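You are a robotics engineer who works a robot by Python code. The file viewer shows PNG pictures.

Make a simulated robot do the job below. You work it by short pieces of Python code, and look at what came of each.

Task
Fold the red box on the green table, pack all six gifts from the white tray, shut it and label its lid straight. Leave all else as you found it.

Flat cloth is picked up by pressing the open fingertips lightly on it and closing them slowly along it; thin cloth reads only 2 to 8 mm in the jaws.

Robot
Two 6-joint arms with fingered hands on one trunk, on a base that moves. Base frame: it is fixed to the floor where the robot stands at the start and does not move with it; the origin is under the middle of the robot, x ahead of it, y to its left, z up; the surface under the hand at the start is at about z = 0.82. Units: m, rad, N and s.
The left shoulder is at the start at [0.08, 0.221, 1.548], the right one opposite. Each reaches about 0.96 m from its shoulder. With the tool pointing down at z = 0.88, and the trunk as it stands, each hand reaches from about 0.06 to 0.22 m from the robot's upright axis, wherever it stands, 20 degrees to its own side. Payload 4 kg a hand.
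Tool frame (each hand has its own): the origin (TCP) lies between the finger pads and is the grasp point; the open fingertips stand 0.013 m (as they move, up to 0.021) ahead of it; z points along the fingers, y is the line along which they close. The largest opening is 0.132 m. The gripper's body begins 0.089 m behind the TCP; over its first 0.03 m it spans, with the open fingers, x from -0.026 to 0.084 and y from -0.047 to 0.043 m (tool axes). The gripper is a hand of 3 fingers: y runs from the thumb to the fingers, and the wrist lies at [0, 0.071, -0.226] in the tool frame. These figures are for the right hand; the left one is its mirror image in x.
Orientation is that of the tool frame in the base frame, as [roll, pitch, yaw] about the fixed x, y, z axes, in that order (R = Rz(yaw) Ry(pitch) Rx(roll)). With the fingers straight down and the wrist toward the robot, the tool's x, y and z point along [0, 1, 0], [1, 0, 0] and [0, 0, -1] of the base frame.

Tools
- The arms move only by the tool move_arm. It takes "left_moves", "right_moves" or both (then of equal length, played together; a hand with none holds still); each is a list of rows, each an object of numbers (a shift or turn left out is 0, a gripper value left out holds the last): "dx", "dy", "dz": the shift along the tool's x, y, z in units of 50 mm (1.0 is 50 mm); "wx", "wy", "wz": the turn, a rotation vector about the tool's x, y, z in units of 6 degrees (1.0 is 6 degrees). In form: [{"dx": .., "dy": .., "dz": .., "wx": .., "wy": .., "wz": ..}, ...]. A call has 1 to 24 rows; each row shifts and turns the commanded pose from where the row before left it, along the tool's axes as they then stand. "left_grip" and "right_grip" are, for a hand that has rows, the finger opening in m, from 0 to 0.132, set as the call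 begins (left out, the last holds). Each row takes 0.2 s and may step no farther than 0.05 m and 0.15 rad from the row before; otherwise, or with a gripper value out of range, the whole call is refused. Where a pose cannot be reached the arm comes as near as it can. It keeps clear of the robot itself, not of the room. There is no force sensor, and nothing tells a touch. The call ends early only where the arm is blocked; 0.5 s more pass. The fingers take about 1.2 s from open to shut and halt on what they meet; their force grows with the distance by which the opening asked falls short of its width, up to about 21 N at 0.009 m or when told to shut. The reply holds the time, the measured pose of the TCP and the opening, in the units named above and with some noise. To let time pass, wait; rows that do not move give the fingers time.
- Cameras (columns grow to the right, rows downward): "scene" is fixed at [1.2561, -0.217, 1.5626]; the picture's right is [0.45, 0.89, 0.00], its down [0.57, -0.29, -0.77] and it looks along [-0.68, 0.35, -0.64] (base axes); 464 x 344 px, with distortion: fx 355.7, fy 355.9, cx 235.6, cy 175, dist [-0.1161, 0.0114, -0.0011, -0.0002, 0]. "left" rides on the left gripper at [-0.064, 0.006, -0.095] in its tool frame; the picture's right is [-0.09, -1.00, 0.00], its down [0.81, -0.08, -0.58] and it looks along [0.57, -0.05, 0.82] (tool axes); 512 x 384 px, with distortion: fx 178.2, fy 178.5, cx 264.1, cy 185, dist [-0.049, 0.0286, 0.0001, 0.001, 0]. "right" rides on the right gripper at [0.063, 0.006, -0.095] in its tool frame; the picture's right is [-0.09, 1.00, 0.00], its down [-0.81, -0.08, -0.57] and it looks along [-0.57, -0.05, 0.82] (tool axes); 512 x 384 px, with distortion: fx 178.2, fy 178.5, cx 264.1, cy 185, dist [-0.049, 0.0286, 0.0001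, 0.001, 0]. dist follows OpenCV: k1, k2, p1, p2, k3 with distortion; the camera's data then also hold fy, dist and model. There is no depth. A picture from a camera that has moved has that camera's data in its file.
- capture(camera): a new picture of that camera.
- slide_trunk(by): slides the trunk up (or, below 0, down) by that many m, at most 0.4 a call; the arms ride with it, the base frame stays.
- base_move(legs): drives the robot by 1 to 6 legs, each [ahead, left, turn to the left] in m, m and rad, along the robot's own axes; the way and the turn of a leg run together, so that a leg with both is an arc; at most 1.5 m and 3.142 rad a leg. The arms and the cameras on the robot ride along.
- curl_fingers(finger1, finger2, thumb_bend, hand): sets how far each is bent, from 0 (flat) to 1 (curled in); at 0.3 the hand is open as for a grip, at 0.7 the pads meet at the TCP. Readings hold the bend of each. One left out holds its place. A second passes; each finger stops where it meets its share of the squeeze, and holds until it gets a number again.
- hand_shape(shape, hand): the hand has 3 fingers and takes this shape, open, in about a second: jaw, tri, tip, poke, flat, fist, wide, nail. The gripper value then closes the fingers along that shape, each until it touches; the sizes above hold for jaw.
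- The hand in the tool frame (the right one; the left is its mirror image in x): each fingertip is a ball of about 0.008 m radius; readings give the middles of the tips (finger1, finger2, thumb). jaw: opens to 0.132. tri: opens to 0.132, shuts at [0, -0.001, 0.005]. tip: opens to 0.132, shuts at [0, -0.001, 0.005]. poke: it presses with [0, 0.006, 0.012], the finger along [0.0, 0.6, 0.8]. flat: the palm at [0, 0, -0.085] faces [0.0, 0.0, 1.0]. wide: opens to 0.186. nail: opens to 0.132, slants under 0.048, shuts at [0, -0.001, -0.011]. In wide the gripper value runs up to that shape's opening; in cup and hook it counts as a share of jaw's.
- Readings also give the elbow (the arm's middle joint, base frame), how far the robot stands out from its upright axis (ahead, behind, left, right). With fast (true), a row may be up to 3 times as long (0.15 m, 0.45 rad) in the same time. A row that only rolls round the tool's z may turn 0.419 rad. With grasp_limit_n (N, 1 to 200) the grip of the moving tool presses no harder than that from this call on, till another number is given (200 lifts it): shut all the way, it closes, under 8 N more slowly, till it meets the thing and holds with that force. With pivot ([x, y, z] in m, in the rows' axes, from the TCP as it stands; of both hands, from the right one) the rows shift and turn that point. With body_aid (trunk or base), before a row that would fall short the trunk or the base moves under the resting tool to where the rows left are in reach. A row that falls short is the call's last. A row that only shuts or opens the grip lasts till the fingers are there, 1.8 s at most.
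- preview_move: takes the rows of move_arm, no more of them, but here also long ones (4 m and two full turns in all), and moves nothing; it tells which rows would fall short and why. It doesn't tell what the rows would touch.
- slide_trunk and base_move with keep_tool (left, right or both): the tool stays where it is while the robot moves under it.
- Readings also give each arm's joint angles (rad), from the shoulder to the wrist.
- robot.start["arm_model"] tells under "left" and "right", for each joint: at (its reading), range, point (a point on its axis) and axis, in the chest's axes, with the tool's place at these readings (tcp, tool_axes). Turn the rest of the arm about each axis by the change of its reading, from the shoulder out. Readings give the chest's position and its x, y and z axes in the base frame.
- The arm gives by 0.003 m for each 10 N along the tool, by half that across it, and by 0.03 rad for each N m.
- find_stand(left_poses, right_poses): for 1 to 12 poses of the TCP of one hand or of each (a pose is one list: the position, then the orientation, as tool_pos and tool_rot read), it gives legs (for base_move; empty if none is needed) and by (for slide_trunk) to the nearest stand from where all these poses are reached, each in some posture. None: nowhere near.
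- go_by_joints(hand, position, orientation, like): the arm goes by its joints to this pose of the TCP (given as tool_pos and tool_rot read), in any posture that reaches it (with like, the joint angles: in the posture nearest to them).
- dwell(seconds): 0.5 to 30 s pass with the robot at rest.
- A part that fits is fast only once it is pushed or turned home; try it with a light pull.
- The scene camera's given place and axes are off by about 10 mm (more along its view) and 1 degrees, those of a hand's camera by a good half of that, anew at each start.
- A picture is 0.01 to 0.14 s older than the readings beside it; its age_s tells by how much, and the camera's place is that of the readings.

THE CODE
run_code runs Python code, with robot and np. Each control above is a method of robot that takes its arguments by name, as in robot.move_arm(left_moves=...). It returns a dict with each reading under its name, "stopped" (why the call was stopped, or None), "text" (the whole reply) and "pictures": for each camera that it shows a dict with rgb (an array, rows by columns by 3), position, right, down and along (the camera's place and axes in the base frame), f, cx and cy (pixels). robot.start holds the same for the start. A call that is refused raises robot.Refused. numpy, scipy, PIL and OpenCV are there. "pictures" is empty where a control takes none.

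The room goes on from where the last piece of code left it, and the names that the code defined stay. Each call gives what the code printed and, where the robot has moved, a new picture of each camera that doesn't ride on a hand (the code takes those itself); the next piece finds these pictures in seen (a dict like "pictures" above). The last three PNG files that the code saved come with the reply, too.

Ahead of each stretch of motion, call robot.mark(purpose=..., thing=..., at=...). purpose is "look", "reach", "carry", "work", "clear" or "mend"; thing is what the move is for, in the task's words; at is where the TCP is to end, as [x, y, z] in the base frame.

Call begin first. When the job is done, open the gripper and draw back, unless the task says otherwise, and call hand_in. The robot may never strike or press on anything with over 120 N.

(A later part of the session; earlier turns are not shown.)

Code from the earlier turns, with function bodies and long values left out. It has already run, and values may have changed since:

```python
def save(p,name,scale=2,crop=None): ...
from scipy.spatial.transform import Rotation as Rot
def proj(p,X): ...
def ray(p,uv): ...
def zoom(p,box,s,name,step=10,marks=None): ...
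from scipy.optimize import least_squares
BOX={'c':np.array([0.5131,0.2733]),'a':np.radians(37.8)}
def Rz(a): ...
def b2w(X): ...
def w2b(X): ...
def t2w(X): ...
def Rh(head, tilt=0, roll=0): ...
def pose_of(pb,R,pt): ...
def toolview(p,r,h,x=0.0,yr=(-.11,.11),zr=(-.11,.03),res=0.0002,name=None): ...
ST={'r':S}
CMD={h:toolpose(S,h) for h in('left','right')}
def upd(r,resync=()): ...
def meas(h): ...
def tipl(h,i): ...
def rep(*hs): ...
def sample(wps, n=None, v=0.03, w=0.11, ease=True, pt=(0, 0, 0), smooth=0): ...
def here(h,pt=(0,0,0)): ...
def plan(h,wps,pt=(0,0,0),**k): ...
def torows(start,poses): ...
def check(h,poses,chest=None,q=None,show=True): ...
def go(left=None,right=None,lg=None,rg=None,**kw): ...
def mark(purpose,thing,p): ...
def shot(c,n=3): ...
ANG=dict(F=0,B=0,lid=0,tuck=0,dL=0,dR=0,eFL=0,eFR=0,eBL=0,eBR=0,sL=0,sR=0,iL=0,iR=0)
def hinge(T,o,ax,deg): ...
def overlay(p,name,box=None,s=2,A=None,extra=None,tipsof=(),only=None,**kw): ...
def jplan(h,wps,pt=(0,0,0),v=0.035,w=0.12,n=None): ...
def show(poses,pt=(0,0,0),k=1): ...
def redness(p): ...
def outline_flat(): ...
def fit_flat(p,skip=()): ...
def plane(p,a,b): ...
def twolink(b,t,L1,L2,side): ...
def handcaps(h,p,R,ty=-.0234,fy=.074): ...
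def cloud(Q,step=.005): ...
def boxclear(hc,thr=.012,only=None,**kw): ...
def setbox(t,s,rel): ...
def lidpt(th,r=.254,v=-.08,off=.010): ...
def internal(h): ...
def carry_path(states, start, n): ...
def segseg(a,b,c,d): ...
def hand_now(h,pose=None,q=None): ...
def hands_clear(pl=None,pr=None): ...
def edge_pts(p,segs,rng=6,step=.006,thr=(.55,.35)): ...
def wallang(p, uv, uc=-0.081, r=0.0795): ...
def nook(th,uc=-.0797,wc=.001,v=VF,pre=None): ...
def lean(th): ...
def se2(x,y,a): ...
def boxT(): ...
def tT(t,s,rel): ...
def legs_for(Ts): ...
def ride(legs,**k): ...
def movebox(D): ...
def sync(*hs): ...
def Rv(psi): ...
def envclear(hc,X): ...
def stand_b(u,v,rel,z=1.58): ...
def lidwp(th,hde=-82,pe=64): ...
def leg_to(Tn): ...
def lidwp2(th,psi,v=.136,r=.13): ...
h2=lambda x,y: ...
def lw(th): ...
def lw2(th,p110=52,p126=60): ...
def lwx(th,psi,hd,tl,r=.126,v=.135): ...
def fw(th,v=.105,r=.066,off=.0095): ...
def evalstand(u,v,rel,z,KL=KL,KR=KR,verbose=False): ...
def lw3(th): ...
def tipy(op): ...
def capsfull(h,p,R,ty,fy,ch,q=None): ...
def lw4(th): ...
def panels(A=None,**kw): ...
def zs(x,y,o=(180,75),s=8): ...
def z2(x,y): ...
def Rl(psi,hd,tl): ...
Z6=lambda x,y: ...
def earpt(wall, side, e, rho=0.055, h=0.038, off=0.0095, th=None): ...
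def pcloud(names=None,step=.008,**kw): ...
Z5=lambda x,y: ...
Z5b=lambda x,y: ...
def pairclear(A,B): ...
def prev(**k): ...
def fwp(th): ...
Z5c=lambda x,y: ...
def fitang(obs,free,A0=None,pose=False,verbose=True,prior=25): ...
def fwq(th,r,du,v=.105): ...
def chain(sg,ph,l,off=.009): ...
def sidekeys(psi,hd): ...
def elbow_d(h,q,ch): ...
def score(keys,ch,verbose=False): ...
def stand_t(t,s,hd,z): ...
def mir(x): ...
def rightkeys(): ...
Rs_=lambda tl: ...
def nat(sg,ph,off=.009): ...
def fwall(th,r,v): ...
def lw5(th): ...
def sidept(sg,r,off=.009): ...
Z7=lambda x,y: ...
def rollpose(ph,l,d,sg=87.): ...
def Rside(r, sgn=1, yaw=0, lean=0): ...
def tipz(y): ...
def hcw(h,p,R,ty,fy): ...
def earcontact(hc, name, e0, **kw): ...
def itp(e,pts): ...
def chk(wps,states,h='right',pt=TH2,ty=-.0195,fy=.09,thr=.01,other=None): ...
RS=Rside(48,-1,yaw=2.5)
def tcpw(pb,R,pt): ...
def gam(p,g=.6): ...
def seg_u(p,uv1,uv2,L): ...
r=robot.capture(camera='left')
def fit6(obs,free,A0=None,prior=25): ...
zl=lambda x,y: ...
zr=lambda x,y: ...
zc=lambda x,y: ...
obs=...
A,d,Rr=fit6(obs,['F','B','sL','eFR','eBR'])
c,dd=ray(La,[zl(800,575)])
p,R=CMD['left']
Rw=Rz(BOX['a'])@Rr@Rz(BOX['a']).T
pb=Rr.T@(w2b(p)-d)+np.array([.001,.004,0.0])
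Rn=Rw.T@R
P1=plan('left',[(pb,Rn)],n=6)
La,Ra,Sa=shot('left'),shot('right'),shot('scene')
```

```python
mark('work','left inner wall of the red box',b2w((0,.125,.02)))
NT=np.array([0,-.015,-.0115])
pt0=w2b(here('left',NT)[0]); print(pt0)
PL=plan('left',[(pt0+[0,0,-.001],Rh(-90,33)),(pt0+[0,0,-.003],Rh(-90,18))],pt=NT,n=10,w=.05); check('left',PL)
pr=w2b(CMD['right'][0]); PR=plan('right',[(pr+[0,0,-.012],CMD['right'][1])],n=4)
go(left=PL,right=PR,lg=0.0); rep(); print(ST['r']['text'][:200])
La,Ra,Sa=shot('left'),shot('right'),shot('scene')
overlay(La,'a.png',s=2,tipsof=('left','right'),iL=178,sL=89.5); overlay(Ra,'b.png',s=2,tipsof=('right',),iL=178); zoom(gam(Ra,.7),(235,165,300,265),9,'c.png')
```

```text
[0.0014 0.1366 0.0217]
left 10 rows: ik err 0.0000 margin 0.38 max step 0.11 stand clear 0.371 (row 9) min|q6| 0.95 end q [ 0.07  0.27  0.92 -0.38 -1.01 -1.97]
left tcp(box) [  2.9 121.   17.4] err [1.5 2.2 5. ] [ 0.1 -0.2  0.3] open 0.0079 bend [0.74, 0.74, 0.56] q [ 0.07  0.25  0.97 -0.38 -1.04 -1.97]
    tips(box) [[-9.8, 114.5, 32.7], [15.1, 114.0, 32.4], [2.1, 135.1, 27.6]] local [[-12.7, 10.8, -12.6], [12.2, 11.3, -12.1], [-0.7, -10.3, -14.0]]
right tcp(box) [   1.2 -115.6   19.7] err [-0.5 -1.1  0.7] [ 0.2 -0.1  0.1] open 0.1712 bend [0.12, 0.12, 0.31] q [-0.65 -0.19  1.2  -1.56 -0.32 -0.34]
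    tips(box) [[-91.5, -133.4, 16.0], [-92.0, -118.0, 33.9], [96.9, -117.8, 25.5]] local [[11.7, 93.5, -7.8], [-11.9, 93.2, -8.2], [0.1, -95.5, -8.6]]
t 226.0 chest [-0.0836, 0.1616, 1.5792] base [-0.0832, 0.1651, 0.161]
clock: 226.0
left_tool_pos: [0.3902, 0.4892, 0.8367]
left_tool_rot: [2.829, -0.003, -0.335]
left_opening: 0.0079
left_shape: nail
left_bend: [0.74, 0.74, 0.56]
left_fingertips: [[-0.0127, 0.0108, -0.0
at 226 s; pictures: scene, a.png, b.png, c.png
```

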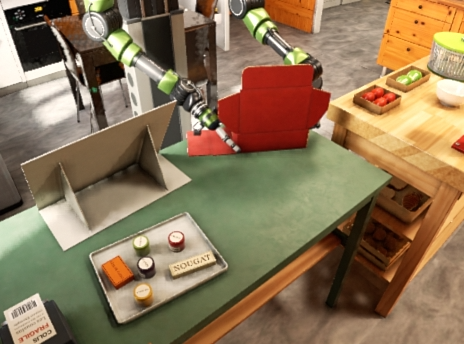

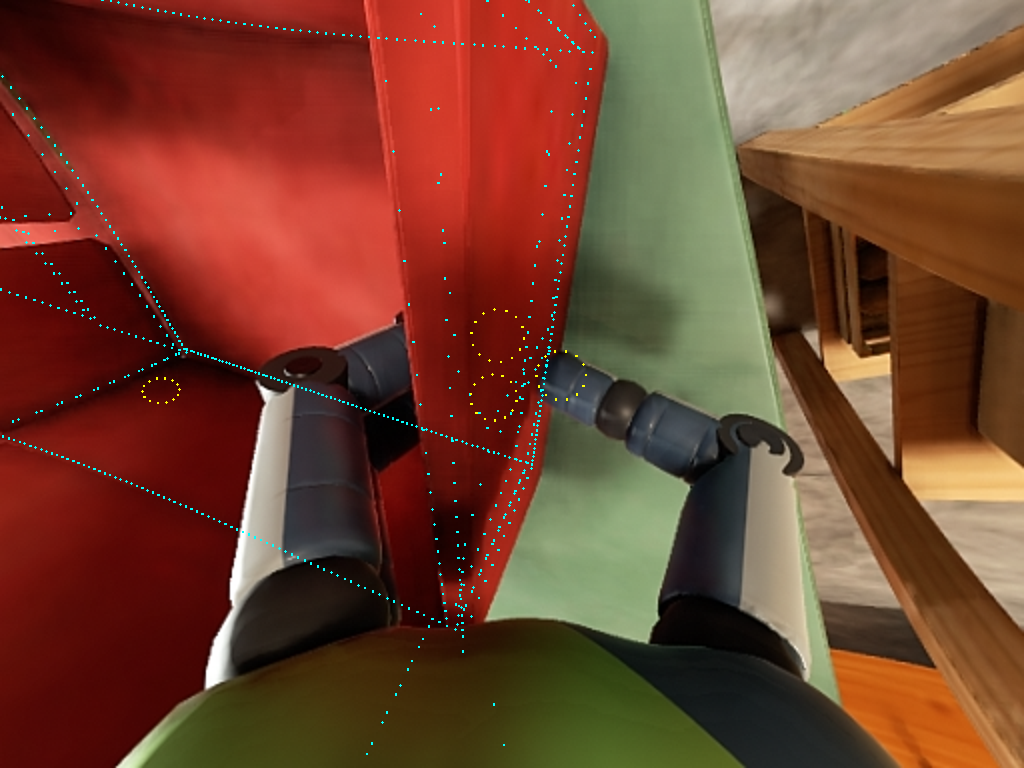

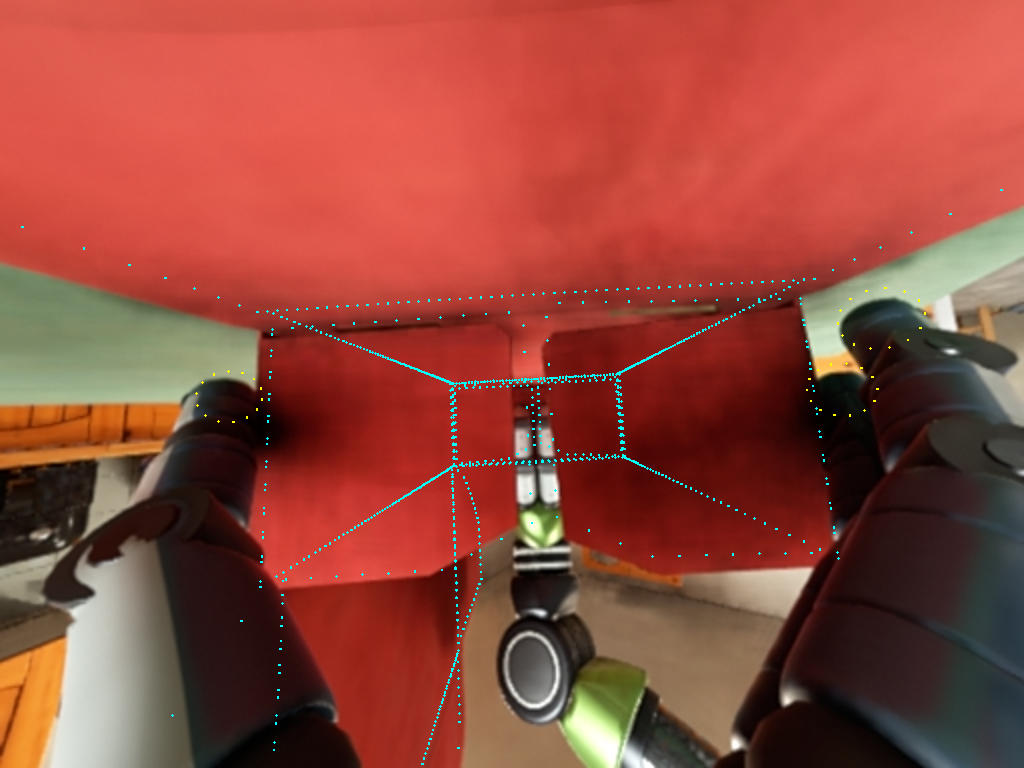

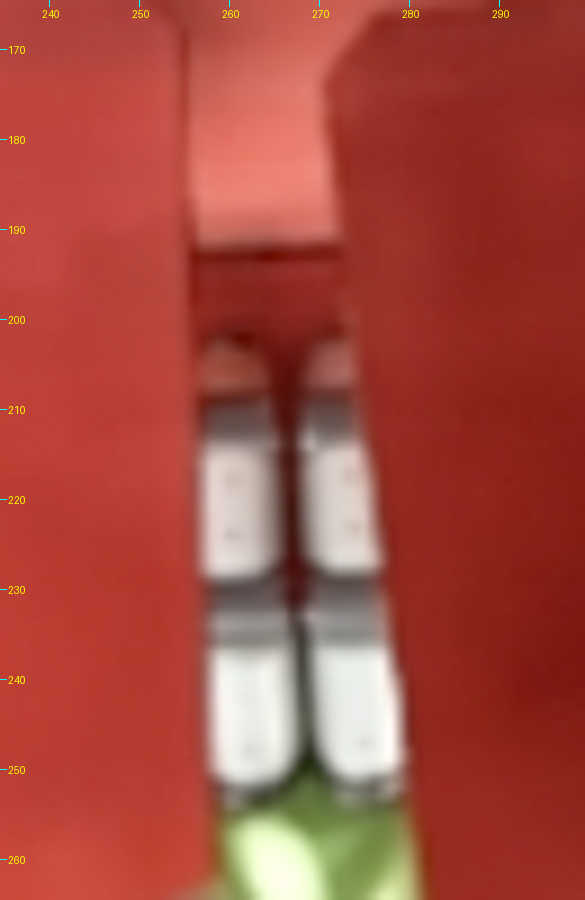

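```python
p0=w2b(CMD['left'][0]); R=CMD['left'][1]
mark('clear','left inner wall of the red box',b2w(p0+[0,0,.024]))
PL=[(b2w(p0+[0,0,z]),R) for z in(.004,.008,.014,.02,.024,.024)]
go(left=PL,lg=.04); rep()
La,Ra,Sa=shot('left'),shot('right'),shot('scene')
overlay(La,'a.png',s=2,tipsof=('left','right'),iL=178,sL=89.5); save(Ra,'b.png'); zoom(gam(Ra,.7),(235,165,300,265),9,'c.png')
```

```text
left tcp(box) [  1.1 118.4  35.7] err [-0.2 -0.4 -0.7] [-0.1  0.1  0.2] open 0.0413 bend [0.61, 0.61, 0.48] q [ 0.07  0.22  1.08 -0.36 -1.11 -2.  ]
    tips(box) [[-10.9, 93.4, 55.0], [12.6, 94.4, 54.6], [1.3, 150.4, 38.3]] local [[-12.1, 29.7, -10.6], [11.4, 28.7, -10.5], [0.3, -29.6, -12.4]]
right tcp(box) [   2.1 -114.5   19.1] err [0.4 0.  0.1] [-0.1 -0.1 -0.1] open 0.1702 bend [0.12, 0.11, 0.31] q [-0.65 -0.19  1.2  -1.55 -0.33 -0.34]
    tips(box) [[-90.7, -132.1, 15.5], [-91.6, -115.7, 32.7], [97.8, -116.8, 25.0]] local [[11.7, 93.5, -7.8], [-12.1, 93.7, -7.2], [0.1, -95.5, -8.6]]
t 227.8 chest [-0.0809, 0.1623, 1.5799] base [-0.0832, 0.1651, 0.161]
at 228 s; pictures: scene, a.png, b.png, c.png
```

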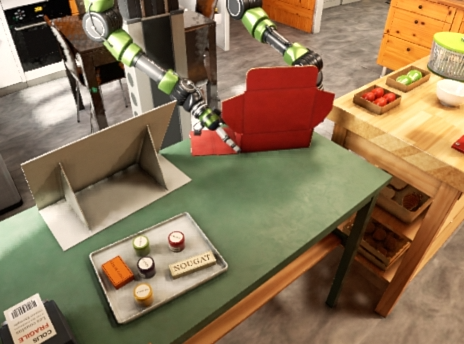

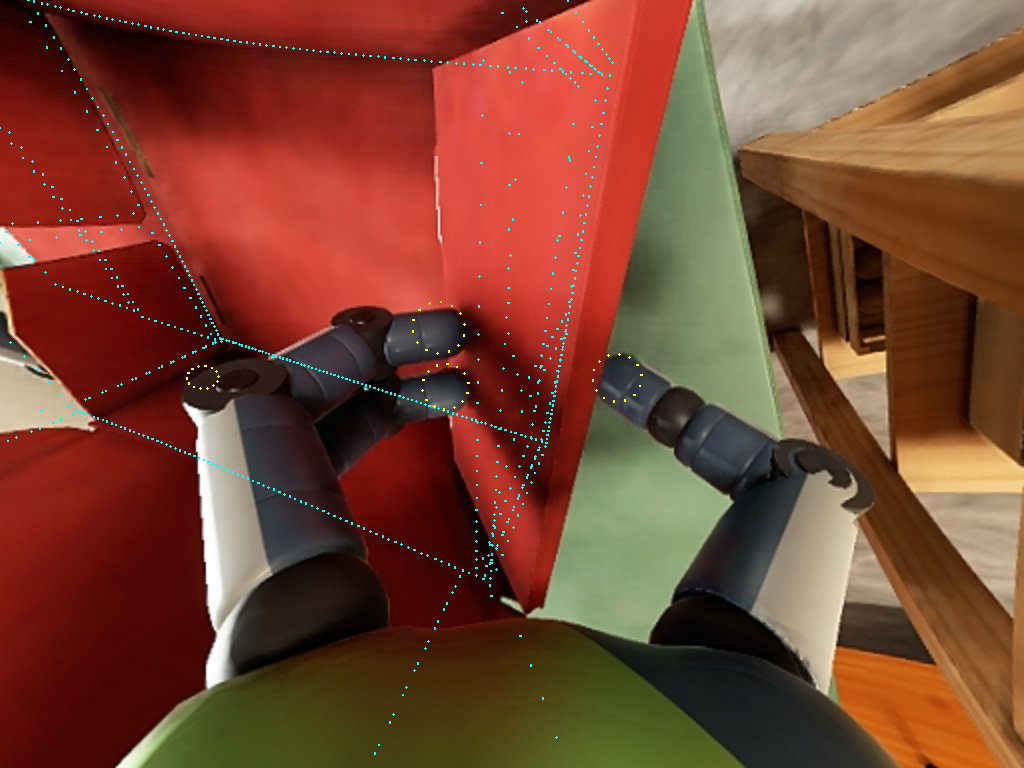

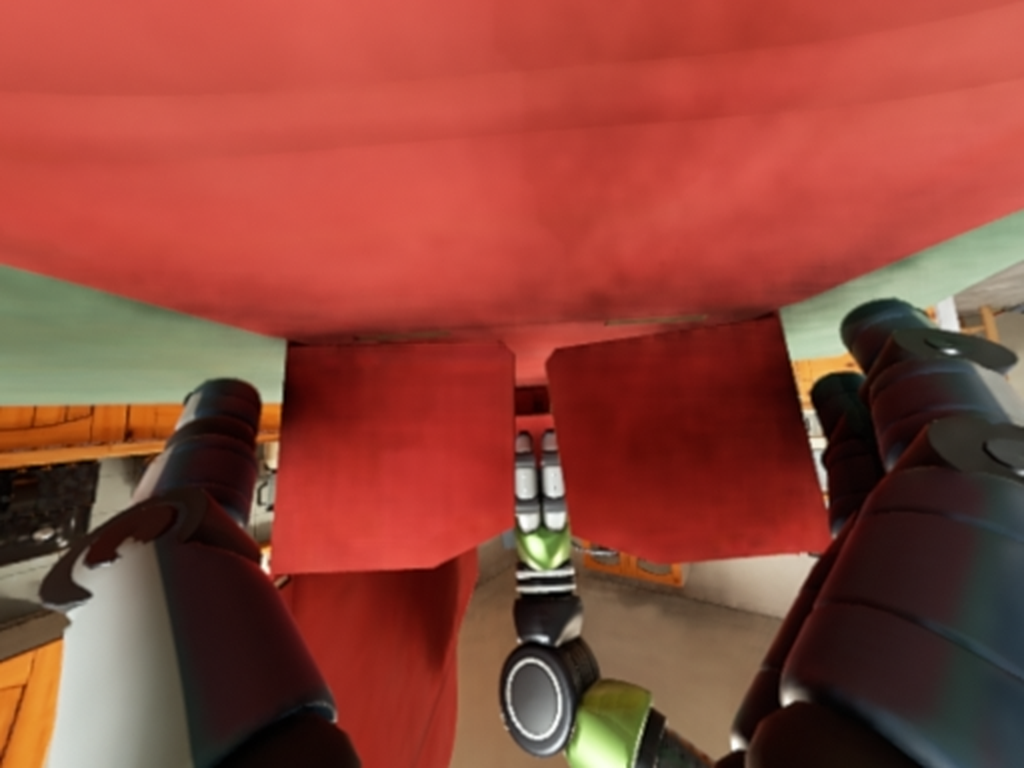

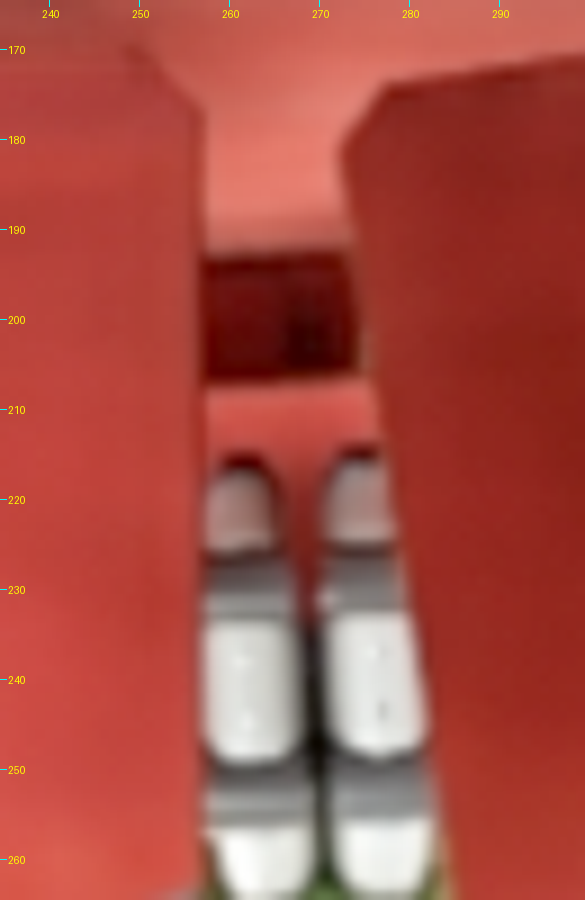

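```python
La=shot('left',6); Ra=shot('right',6); Sa=shot('scene')
zoom(gam(La,.75),(0,0,380,330),3,'a.png',step=20); zoom(gam(Ra,.7),(100,120,440,320),3,'b.png',step=20); zoom(Sa,(175,50,355,170),6,'c.png')
```

```text
at 228 s; pictures: a.png, b.png, c.png
```

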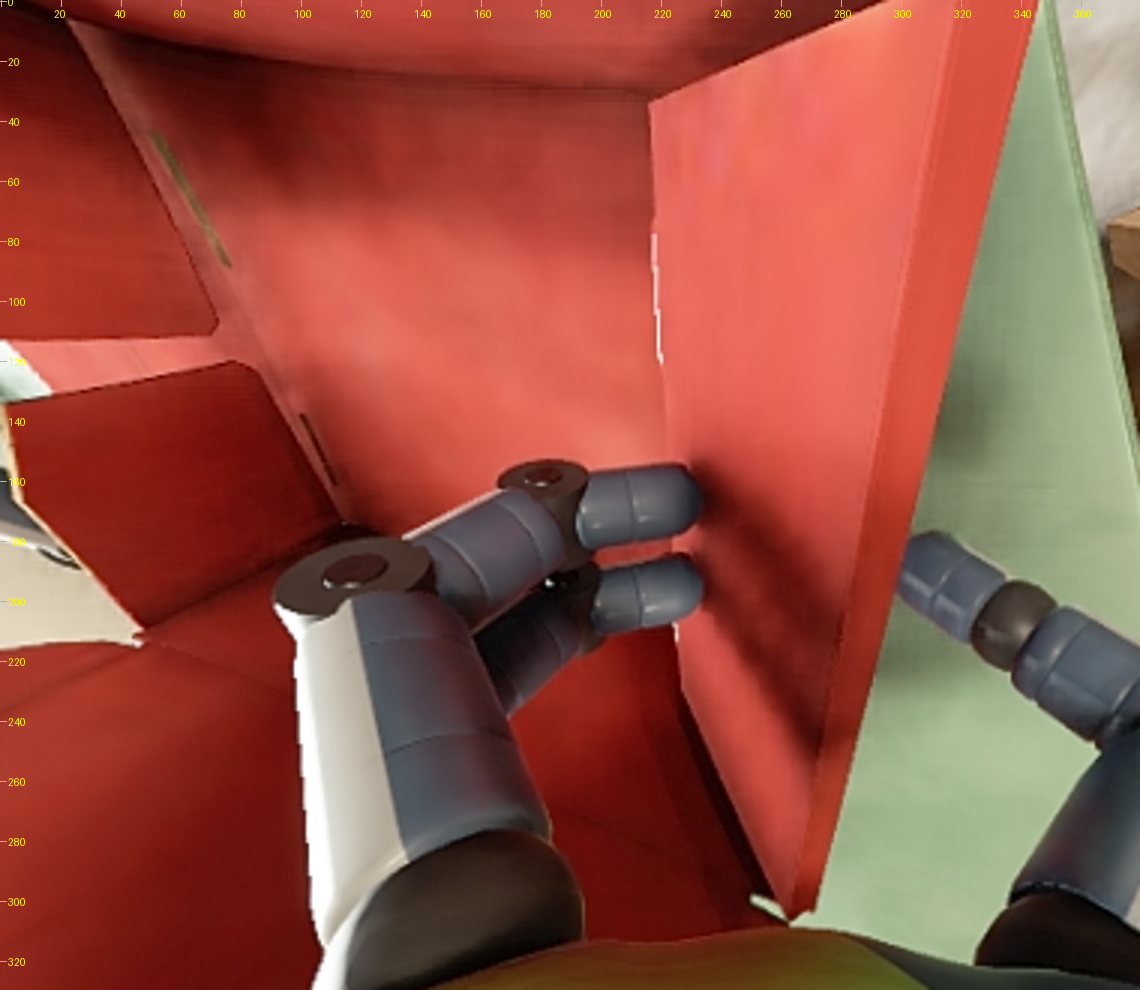

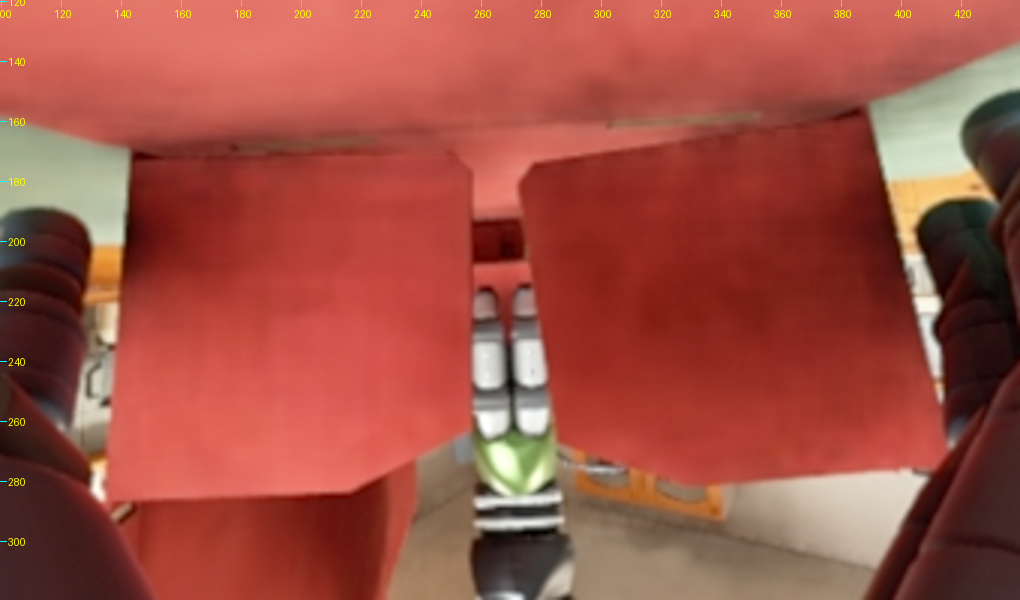

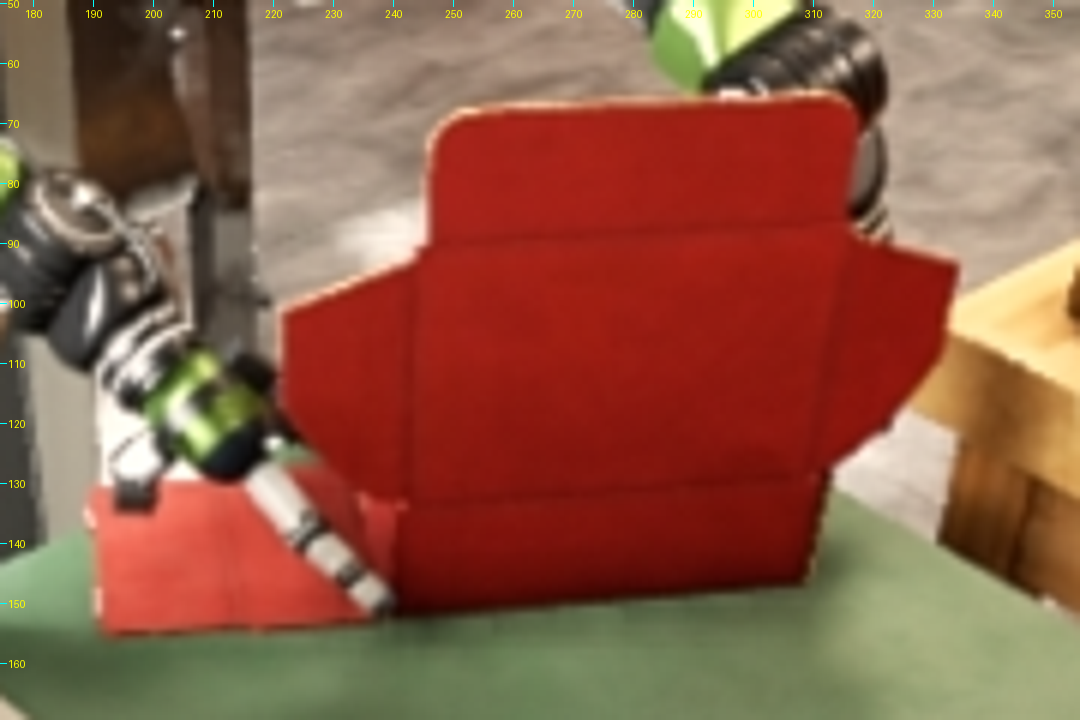

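```python
zl=lambda x,y: zs(x,y,(0,0),3); zr=lambda x,y: zs(x,y,(100,120),3); zc=lambda x,y: zs(x,y,(175,50),6)
obs=[(La,'iL',1,zl(648,103)),(La,'iL',10,zl(683,690)),(La,'iL',11,zl(792,917)),(La,'eFR',2,zl(212,333)),(La,'eBR',3,zl(5,403)),(La,'eBR',2,zl(237,361)),(La,'eBR',5,zl(140,630)),(La,'eBR',4,zl(22,495)),
(La,None,(-.0585,-.119,.001),zl(153,132)),(La,None,(-.0295,-.119,.001),zl(228,267)),(La,None,(.0295,-.119,.001),zl(303,413)),(La,None,(.0585,-.119,.001),zl(335,485)),
(Ra,'B',0,zr(130,150)),(Ra,'F',0,zr(868,104)),(Ra,'eBR',4,zr(350,491)),(Ra,'eFR',4,zr(690,484)),(Ra,'eBR',2,zr(471,173)),(Ra,'eFR',2,zr(520,180)),(Ra,'eBR',5,zr(108,500)),(Ra,'eFR',5,zr(948,465)),(Ra,None,(-.0295,-.119,.001),zr(609,123)),(Ra,None,(-.0585,-.119,.001),zr(762,117)),(Ra,None,(.0585,-.119,.001),zr(232,148)),(Ra,None,(.0295,-.119,.001),zr(375,141)),
(Sa,'dR',5,zc(281,311)),(Sa,'dL',5,zc(959,264)),(Sa,'B',3,zc(806,584)),(Sa,'lid',1,zc(415,246)),(Sa,'iR',10,zc(102,635))]
A=fitang(obs,['F','B','sL','iL','eFR','eBR'],A0=dict(ANG,sL=84,iL=140),pose=True); ANG.update(A); rep()
zoom(gam(La,.9),(200,20,250,140),8,'a.png'); overlay(gam(La,.75),'b.png',s=2,tipsof=('left',))
```

```text
{'F': (85.4, 0.4), 'B': (87.1, 0.3), 'sL': (81.5, 1.1), 'iL': (138.8, 0.8), 'eFR': (89.1, 1.2), 'eBR': (93.1, 0.9)} pose [ 1.5 11.8  0.3] 
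 res [0.5 1.1 1.5 1.1 1.4 1.  0.6 2.3 3.6 3.1 1.6 1.7 2.6 2.5 2.9 2.3 2.9 1.8 2.  1.2 3.7 3.1 2.8 3.4 0.9 1.2 2.  1.  0.7] cam [ 0.1 -0.8  1.  -0.7 -1.1  2.4  0.6  2.  -0.2]
box t,s,rel [0.4299 0.2984] -32.07
left tcp(box) [  0.2 106.6  35.7] err [-0.2 -0.4 -0.7] [-0.1  0.1  0.2] open 0.0413 bend [0.61, 0.61, 0.48] q [ 0.07  0.22  1.08 -0.36 -1.11 -2.  ]
    tips(box) [[-11.9, 81.7, 55.0], [11.6, 82.5, 54.6], [0.6, 138.6, 38.3]] local [[-12.1, 29.7, -10.6], [11.4, 28.7, -10.5], [0.3, -29.6, -12.4]]
right tcp(box) [  -0.  -126.3   19.1] err [0.4 0.  0.1] [-0.1 -0.1 -0.1] open 0.1702 bend [0.12, 0.11, 0.31] q [-0.65 -0.19  1.2  -1.55 -0.33 -0.34]
    tips(box) [[-92.9, -143.4, 15.5], [-93.8, -127.1, 32.7], [95.7, -129.2, 25.0]] local [[11.7, 93.5, -7.8], [-12.1, 93.7, -7.2], [0.1, -95.5, -8.6]]
t 227.8 chest [-0.0809, 0.1623, 1.5799] base [-0.0832, 0.1651, 0.161]
at 228 s; pictures: a.png, b.png
```

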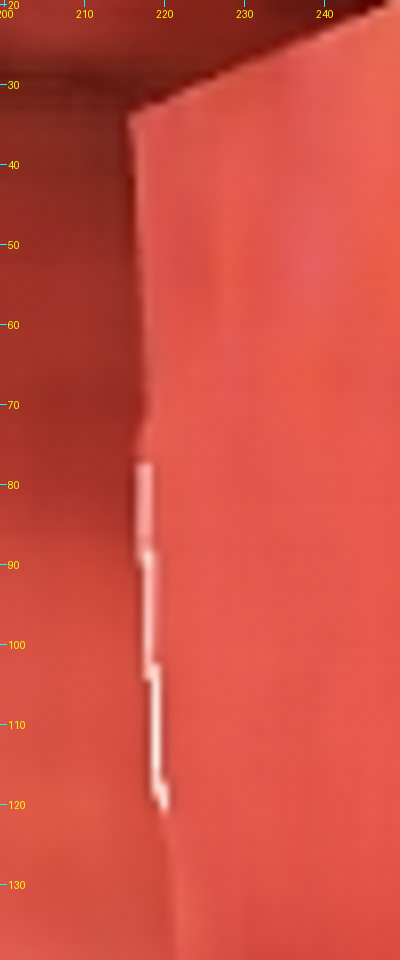

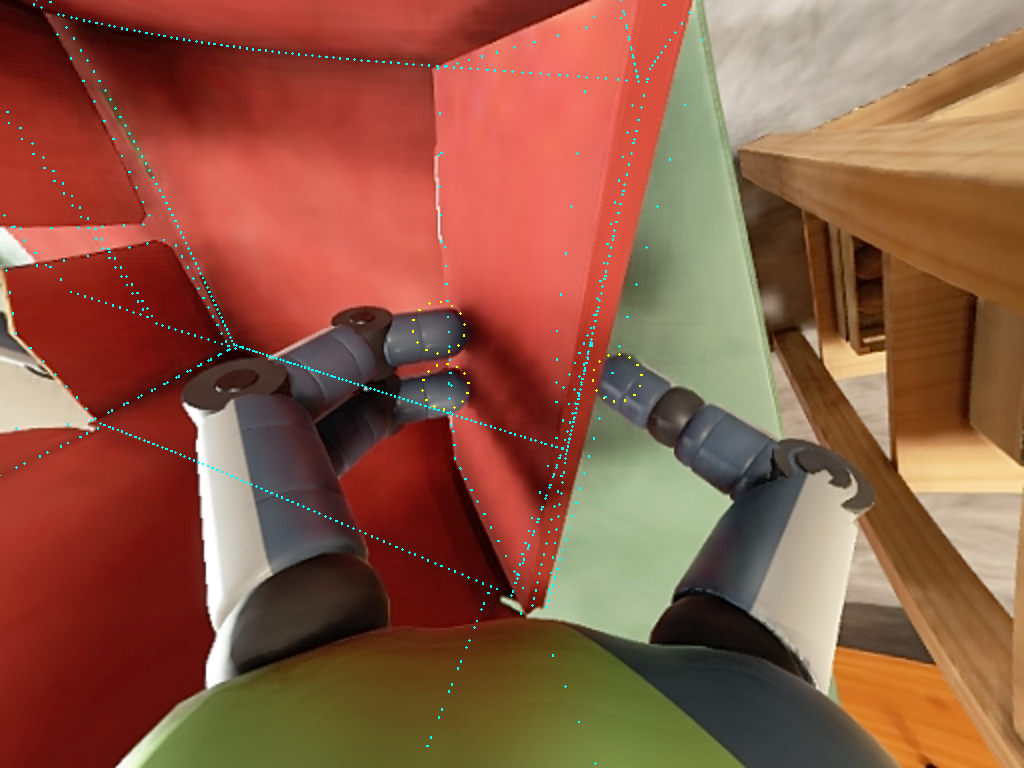

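```python
pm,Rm=meas('left'); Rrel={k:Rm.T@np.array(La[k]) for k in('right','down','along')}; prel=Rm.T@(np.array(La['position'])-pm)
def fakeL(pos,rpy):
    R=Rot.from_euler('xyz',rpy).as_matrix(); q=dict(La); q['position']=np.array(pos)+R@prel
    for k in Rrel: q[k]=R@Rrel[k]
    return q
Lp=fakeL([0.3902,0.4892,0.8367],[2.829,-0.003,-0.335])
def elev(p,uv):
    c,d=ray(p,[z2(*uv)]); c=w2b(c); d=d[0]@Rz(BOX['a']); return c,np.degrees(np.arctan2(-d[2],-d[1])),d
print('cam',np.round(w2b(Lp['position'])*1000,1))
for nm,uv in(('sil',(367,20)),('sil',(405,300)),('sil',(445,622)),('b1',(379,20)),('b2',(457,20)),('b3',(470,20)),('b3',(468,200)),('foot',(607,40)),('foot',(545,462))):
    c,e,d=elev(Lp,uv); print(nm,uv,'elev %.2f'%e,'at w=82.7:',np.round((c+d*(.0827-c[2])/d[2])*1000,1),'at w=2:',np.round((c+d*(.002-c[2])/d[2])*1000,1))
print('now')
for nm,q in(('b1',(315,5)),('b1',(298,130)),('b2',(319,5)),('b2',(301,130)),('sil',(345,5)),('sil',(312,130)),('sil',(271.5,302))):
    c,e,d=elev(La,(2*q[0]+1,2*q[1]+1)); print(nm,'elev %.2f'%e,np.round(c*1000,1),np.round((c+d*(.0827-c[2])/d[2])*1000,1))
```

```text
cam [-66.6 137.8 122.7]
sil (367, 20) elev 52.32 at w=82.7: [-73.  106.8  82.7] at w=2: [-86.1  44.5   2. ]
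sil (405, 300) elev 52.83 at w=82.7: [-43.6 107.4  82.7] at w=2: [ 2.8 46.2  2. ]
sil (445, 622) elev 52.38 at w=82.7: [ 76.3 106.9  82.7] at w=2: [364.2  44.7   2. ]
b1 (379, 20) elev 53.57 at w=82.7: [-73.1 108.2  82.7] at w=2: [-86.3  48.7   2. ]
b2 (457, 20) elev 62.16 at w=82.7: [-73.4 116.6  82.7] at w=2: [-87.2  74.    2. ]
b3 (470, 20) elev 63.65 at w=82.7: [-73.4 117.9  82.7] at w=2: [-87.3  77.9   2. ]
b3 (468, 200) elev 63.29 at w=82.7: [-58.3 117.6  82.7] at w=2: [-41.7  77.    2. ]
foot (607, 40) elev 79.94 at w=82.7: [-72.6 130.7  82.7] at w=2: [-84.9 116.3   2. ]
foot (545, 462) elev 81.23 at w=82.7: [-19.5 131.6  82.7] at w=2: [ 75.5 119.1   2. ]
now
b1 elev 81.94 [-67.9 135.7 141.2] [-79.5 127.4  82.7]
b1 elev 83.71 [-67.9 135.7 141.2] [-50.1 129.2  82.7]
b2 elev 82.83 [-67.9 135.7 141.2] [-79.5 128.3  82.7]
b2 elev 84.63 [-67.9 135.7 141.2] [-50.2 130.2  82.7]
sil elev 88.45 [-67.9 135.7 141.2] [-79.6 134.1  82.7]
sil elev 87.96 [-67.9 135.7 141.2] [-50.9 133.6  82.7]
sil elev 89.44 [-67.9 135.7 141.2] [ 76.2 135.1  82.7]
at 228 s; pictures: none, as the robot has not moved
```

```python
def toolray(uv2):
    c,d=ray(La,[z2(*uv2)]); return Rm.T@(c-pm),Rm.T@d[0]
def atx(uv2,x): c,d=toolray(uv2); return np.round((c+d*(x-c[0])/d[0])*1000,1)
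for nm,uv in(('PIP shut',(305,368)),('PIP t223',(283,372)),('PIP now',(236,380)),('DIP now',(362,318)),('tip now',(440,332))):
    print(nm,[atx(uv,x) for x in(-.012,-.019,-.022,-.025)])
for nm,uv in(('thumb kn shut',(752,437)),('now',(815,457))): print(nm,[atx(uv,x) for x in(0,-.008,-.011,-.014)])
# inner silhouette of the near finger's first link (shut state and t=223 state)
for nm,uv in(('in shut',(347,392)),('in shut',(368,450)),('in shut',(380,520)),('in shut',(384,575)),('in 223',(345,405)),('in 223',(372,500)),('in 223',(380,560)),('out shut',(262,400)),('out shut',(240,500)),('out shut',(232,580))):
    print(nm,uv,[atx(uv,x) for x in(-.012,-.017,-.022)])
print(np.round(prel*1000,1))
```

```text
PIP shut [array([-12. ,  58.4, -36.5]), array([-19. ,  51.8, -45.6]), array([-22. ,  49. , -49.4]), array([-25. ,  46.1, -53.3])]
PIP t223 [array([-12. ,  62.7, -38.9]), array([-19. ,  55.6, -47.6]), array([-22. ,  52.5, -51.4]), array([-25. ,  49.4, -55.1])]
PIP now [array([-12. ,  71.3, -43.3]), array([-19. ,  63.1, -51.5]), array([-22. ,  59.6, -55. ]), array([-25. ,  56.1, -58.6])]
DIP now [array([-12. ,  55. ,  -8.2]), array([-19. ,  48.8, -20.7]), array([-22. ,  46.2, -26.1]), array([-25. ,  43.5, -31.5])]
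tip now [array([-12. ,  29. , -12.9]), array([-19. ,  26. , -24.9]), array([-22. ,  24.7, -30.1]), array([-25. ,  23.5, -35.2])]
thumb kn shut [array([  0. , -64.8, -36.8]), array([ -8. , -56.6, -45.3]), array([-11. , -53.5, -48.5]), array([-14. , -50.4, -51.7])]
now [array([  0. , -79.9, -43. ]), array([ -8. , -69.9, -50.8]), array([-11. , -66.2, -53.7]), array([-14. , -62.4, -56.6])]
in shut (347, 392) [array([-12. ,  44.3, -44.5]), array([-17. ,  40.8, -50.2]), array([-22. ,  37.4, -56. ])]
in shut (368, 450) [array([-12. ,  32.9, -61.5]), array([-17. ,  30.5, -65.7]), array([-22. ,  28. , -69.9])]
in shut (380, 520) [array([-12. ,  25.5, -76.1]), array([-17. ,  23.7, -79.1]), array([-22. ,  21.9, -82. ])]
in shut (384, 575) [array([-12. ,  22. , -84.8]), array([-17. ,  20.5, -86.9]), array([-22. ,  19. , -89.1])]
in 223 (345, 405) [array([-12. ,  42.8, -49. ]), array([-17. ,  39.5, -54.3]), array([-22. ,  36.2, -59.7])]
in 223 (372, 500) [array([-12. ,  28.1, -72.5]), array([-17. ,  26.1, -75.8]), array([-22. ,  24.1, -79. ])]
in 223 (380, 560) [array([-12. ,  23.3, -82.6]), array([-17. ,  21.7, -85. ]), array([-22. ,  20.1, -87.4])]
out shut (262, 400) [array([-12. ,  61.4, -49.5]), array([-17. ,  56.4, -54.8]), array([-22. ,  51.4, -60.1])]
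out shut (240, 500) [array([-12. ,  49.8, -74.3]), array([-17. ,  45.8, -77.4]), array([-22. ,  41.9, -80.5])]
out shut (232, 580) [array([-12. ,  42.6, -86.6]), array([-17. ,  39.3, -88.6]), array([-22. ,  36. , -90.6])]
[ -68.3    5.2 -109.2]
at 228 s; pictures: none, as the robot has not moved
```

```python
def nailpt(op): return np.array([0,-(op/2+.009),-.012])
mark('mend','left inner wall of the red box',b2w((0,.12,.025)))
T1=np.array([0,.1345,.0225])
PL=plan('left',[(T1,Rh(-90,39))],pt=(0,-.0296,-.0124),n=7); check('left',PL); 
for p,R in PL[::2]: print(np.round(w2b(p+R@[0,.029,-.0106])*1000,1),np.round(w2b(p+R@[0,-.0296,-.0124])*1000,1))
pr=w2b(CMD['right'][0]); PR=[CMD['right']]*2+plan('right',[((.0007,pr[1]+.013,.027),RS if False else Rside(48,-1,yaw=2.5))],n=5); check('right',PR)
go(left=PL,right=PR,rg=.186); rep()
La,Ra=shot('left'),shot('right')
overlay(gam(La,.8),'a.png',s=2,tipsof=('left',),sL=88); overlay(Ra,'b.png',s=2,tipsof=('right',),only=['F','B','base'])
```

```text
left 7 rows: ik err 0.0000 margin 0.58 max step 0.10 stand clear 0.375 (row 0) min|q6| 1.07 end q [ 0.21  0.47  0.61 -0.01 -1.07 -2.27]
[ 0.3 82.8 55.7] [  0.6 138.6  37.7]
[ 0.2 83.9 56.9] [  0.4 137.1  32.2]
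[ 0.1 86.  57.7] [  0.1 135.5  26.3]
[ 0.  87.8 58. ] [  0.  134.5  22.5]
right 7 rows: ik err 0.0000 margin 0.97 max step 0.03 stand clear 0.114 (row 0) min|q6| 0.33 end q [-0.67 -0.16  1.2  -1.45 -0.34 -0.44]
left tcp(box) [ -0.1 103.5  32.2] err [-0.1 -0.2  0.7] [ 0.3  0.1 -0.1] open 0.0378 bend [0.62, 0.62, 0.48] q [ 0.21  0.43  0.69 -0.02 -1.11 -2.26]
    tips(box) [[-11.8, 87.7, 56.7], [11.5, 88.2, 57.4], [-0.7, 131.8, 25.6]] local [[-11.7, 27.7, -9.2], [11.6, 27.7, -10.1], [-0.7, -26.2, -12.6]]
right tcp(box) [  -0.  -114.1   27. ] err [-0.7 -0.8 -0. ] [ 0.  -0.2  0.1] open 0.1859 bend [0.02, 0.01, 0.19] q [-0.67 -0.18  1.22 -1.46 -0.34 -0.44]
    tips(box) [[-100.9, -136.2, 26.8], [-102.6, -120.9, 45.2], [103.7, -120.5, 37.6]] local [[11.6, 101.8, -13.0], [-12.4, 102.7, -13.9], [-0.2, -103.3, -15.1]]
t 229.7 chest [-0.0807, 0.1627, 1.5799] base [-0.0832, 0.1651, 0.161]
at 230 s; pictures: scene, a.png, b.png
```

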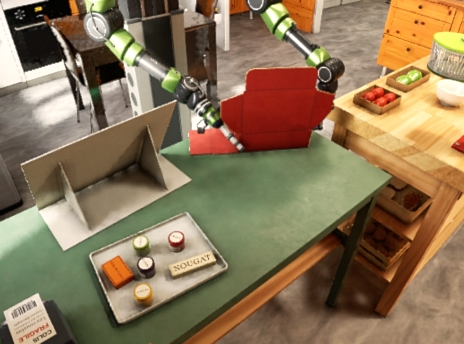

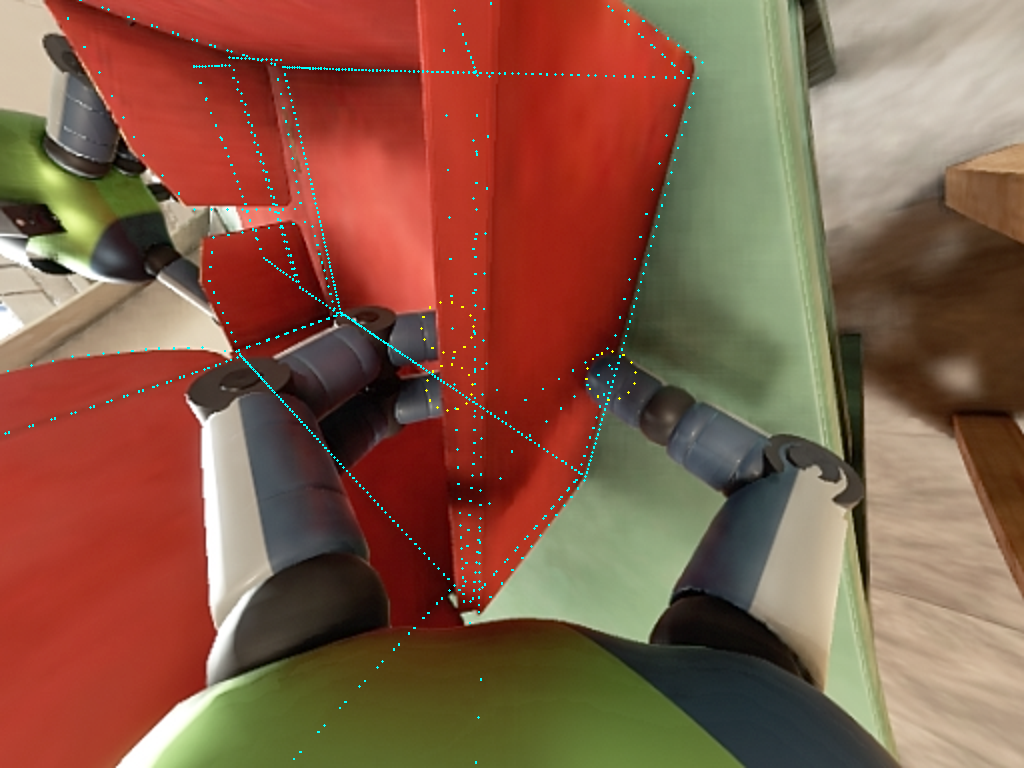

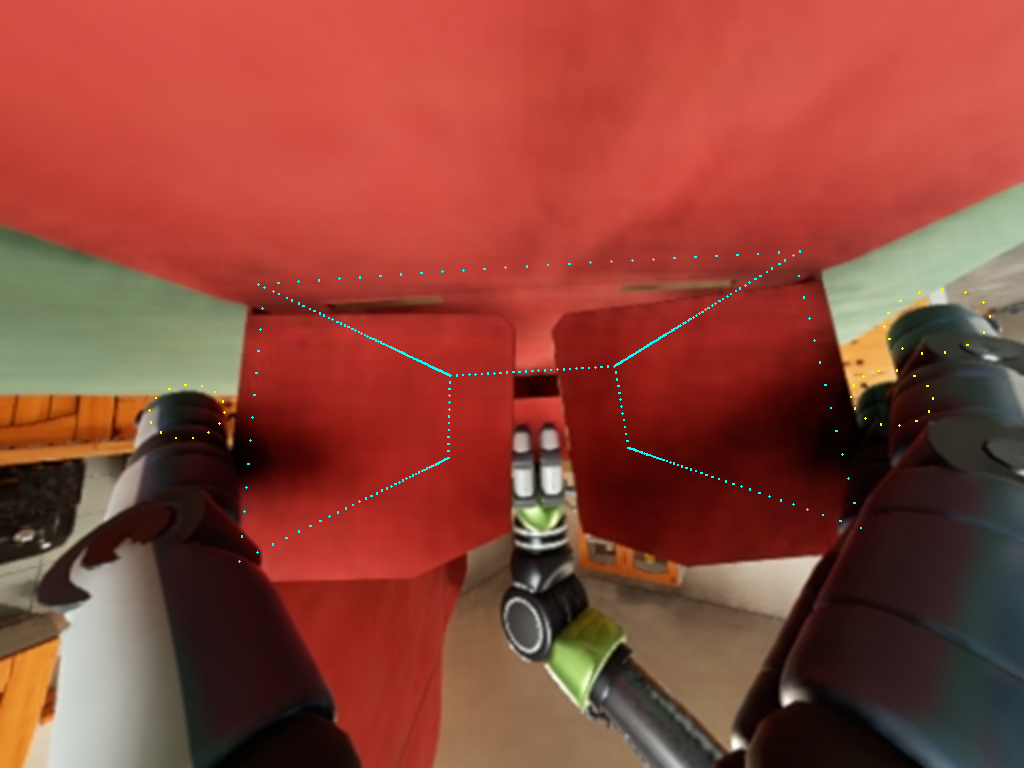

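```python
mark('work','left inner wall of the red box',b2w((0,.12,.025)))
R=CMD['left'][1]; p=CMD['left'][0]
PL=[(p+R@np.array([0,-y,0]),R) for y in(.0015,.003,.0045,.006,.0065,.0065)]
go(left=PL,right=[CMD['right']]*6,lg=.026,rg=.175); rep()
La,Ra=shot('left'),shot('right')
overlay(gam(La,.8),'a.png',s=2,tipsof=('left',),sL=89,iL=160); overlay(Ra,'b.png',s=2,tipsof=('right',),only=['F','B','base'],F=90,B=90)
```

```text
left tcp(box) [ -0.2 108.8  27.5] err [-0.2  0.1  0.1] [ 0.3  0.1 -0.1] open 0.0249 bend [0.68, 0.68, 0.48] q [ 0.22  0.47  0.61 -0.02 -1.07 -2.27]
    tips(box) [[-11.4, 100.0, 48.6], [11.5, 99.5, 48.6], [-0.4, 132.2, 25.1]] local [[-11.2, 20.1, -10.9], [11.7, 20.5, -10.6], [-0.2, -19.7, -12.7]]
right tcp(box) [   0.1 -114.6   27.5] err [-0.6 -1.3  0.5] [ 0.2 -0.3 -0.1] open 0.1766 bend [0.12, 0.07, 0.3] q [-0.67 -0.18  1.22 -1.46 -0.34 -0.44]
    tips(box) [[-91.3, -130.9, 22.4], [-97.8, -118.4, 41.7], [96.7, -118.1, 34.4]] local [[11.7, 92.0, -6.1], [-11.2, 97.9, -9.5], [0.3, -96.4, -9.9]]
t 231.5 chest [-0.0809, 0.1626, 1.58] base [-0.0832, 0.1651, 0.161]
at 232 s; pictures: scene, a.png, b.png
```

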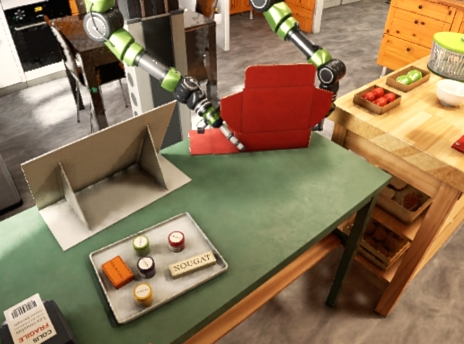

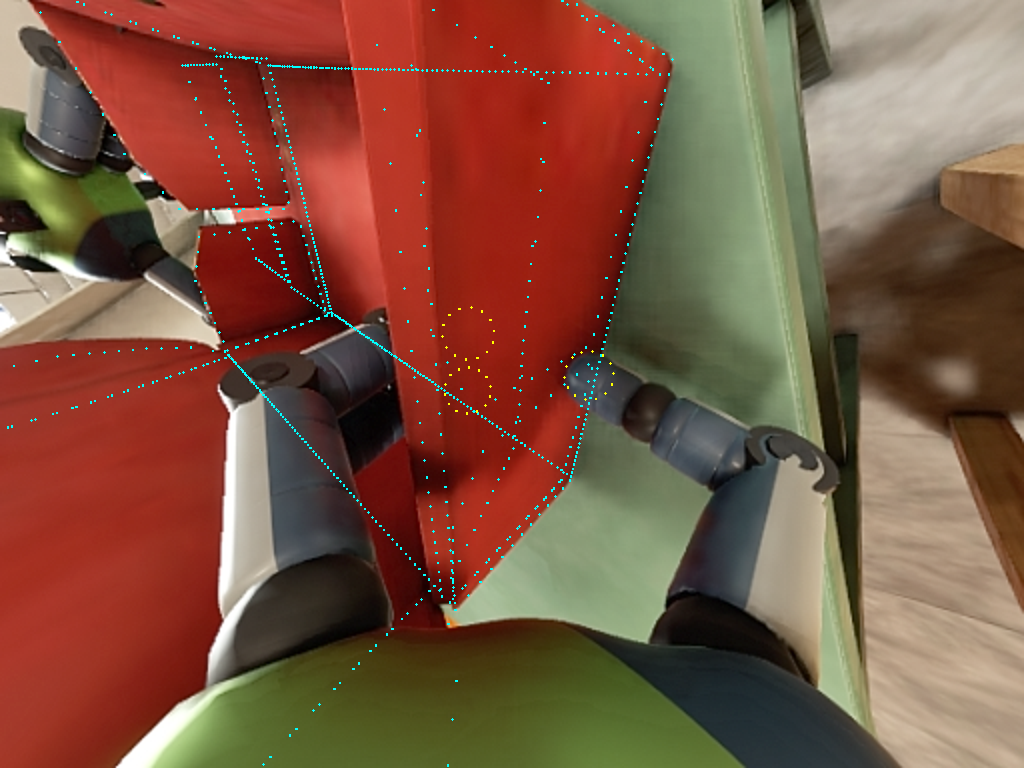

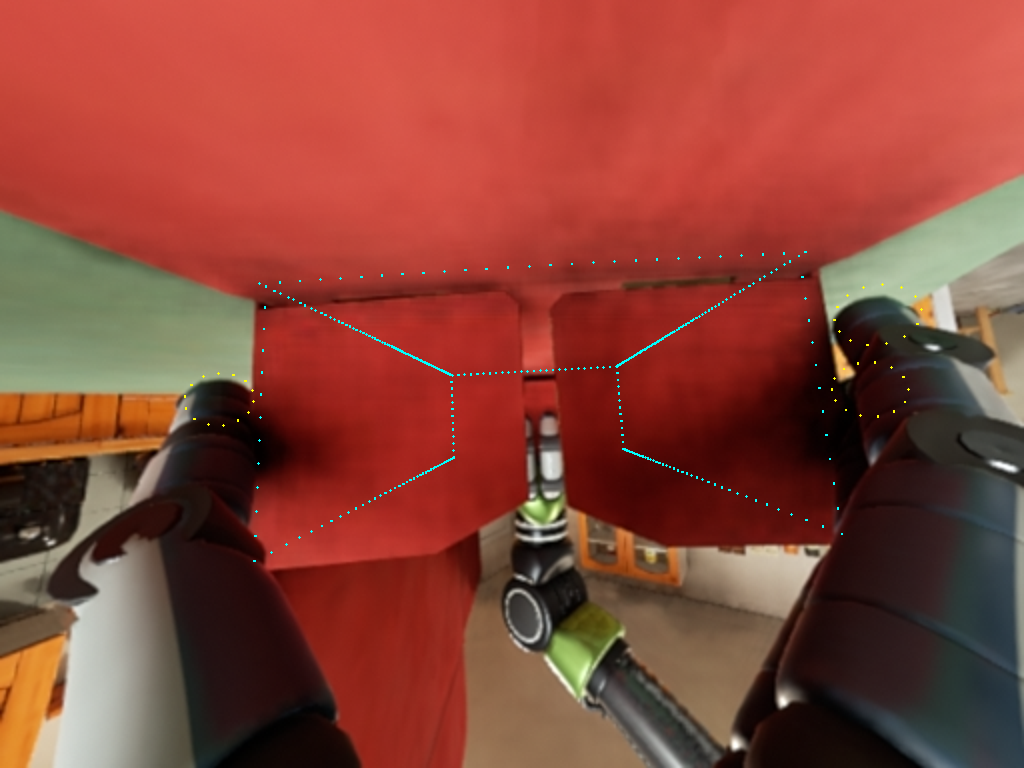

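```python
R=CMD['left'][1]; p=CMD['left'][0]
PL=[(p+R@np.array([0,-y,0]),R) for y in(.002,.004,.0055,.0055,.0055)]
go(left=PL,lg=0.0); rep()
La,Ra=shot('left'),shot('right',6); keep={'pinch':(La,Ra)}
overlay(gam(La,.8),'a.png',s=2,tipsof=('left',),sL=90,iL=180,only=['sL','iL']); zoom(gam(Ra,.7),(250,170,290,215),16,'c.png',step=5)
def gapprof(p,x0=264,x1=272,y0=178,y1=200): return np.round(p['rgb'][y0:y1,x0:x1,0].mean(1)).astype(int).tolist()
print(gapprof(Ra))
```

```text
left tcp(box) [  0.  114.2  25.2] err [0.  1.2 1.3] [ 0.6 -0.  -0. ] open 0.0144 bend [0.72, 0.72, 0.52] q [ 0.22  0.5   0.56 -0.02 -1.03 -2.27]
    tips(box) [[-12.3, 111.3, 44.0], [12.0, 111.4, 43.2], [-0.7, 134.2, 28.9]] local [[-12.3, 14.0, -12.9], [12.0, 13.4, -12.3], [-0.7, -13.4, -15.3]]
right tcp(box) [  -0.1 -114.2   27.4] err [-0.8 -0.8  0.4] [ 0.2 -0.2  0.1] open 0.1727 bend [0.13, 0.09, 0.31] q [-0.67 -0.18  1.22 -1.45 -0.34 -0.44]
    tips(box) [[-91.8, -131.6, 22.3], [-95.8, -116.9, 42.6], [96.5, -117.4, 34.1]] local [[12.4, 92.4, -6.7], [-12.6, 95.7, -9.1], [0.3, -96.4, -9.9]]
t 233.3 chest [-0.081, 0.1626, 1.58] base [-0.0832, 0.1651, 0.161]
[221, 221, 221, 221, 218, 210, 203, 197, 176, 120, 81, 102, 127, 135, 138, 140, 140, 140, 143, 144, 143, 138]
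at 233 s; pictures: scene, a.png, c.png
```

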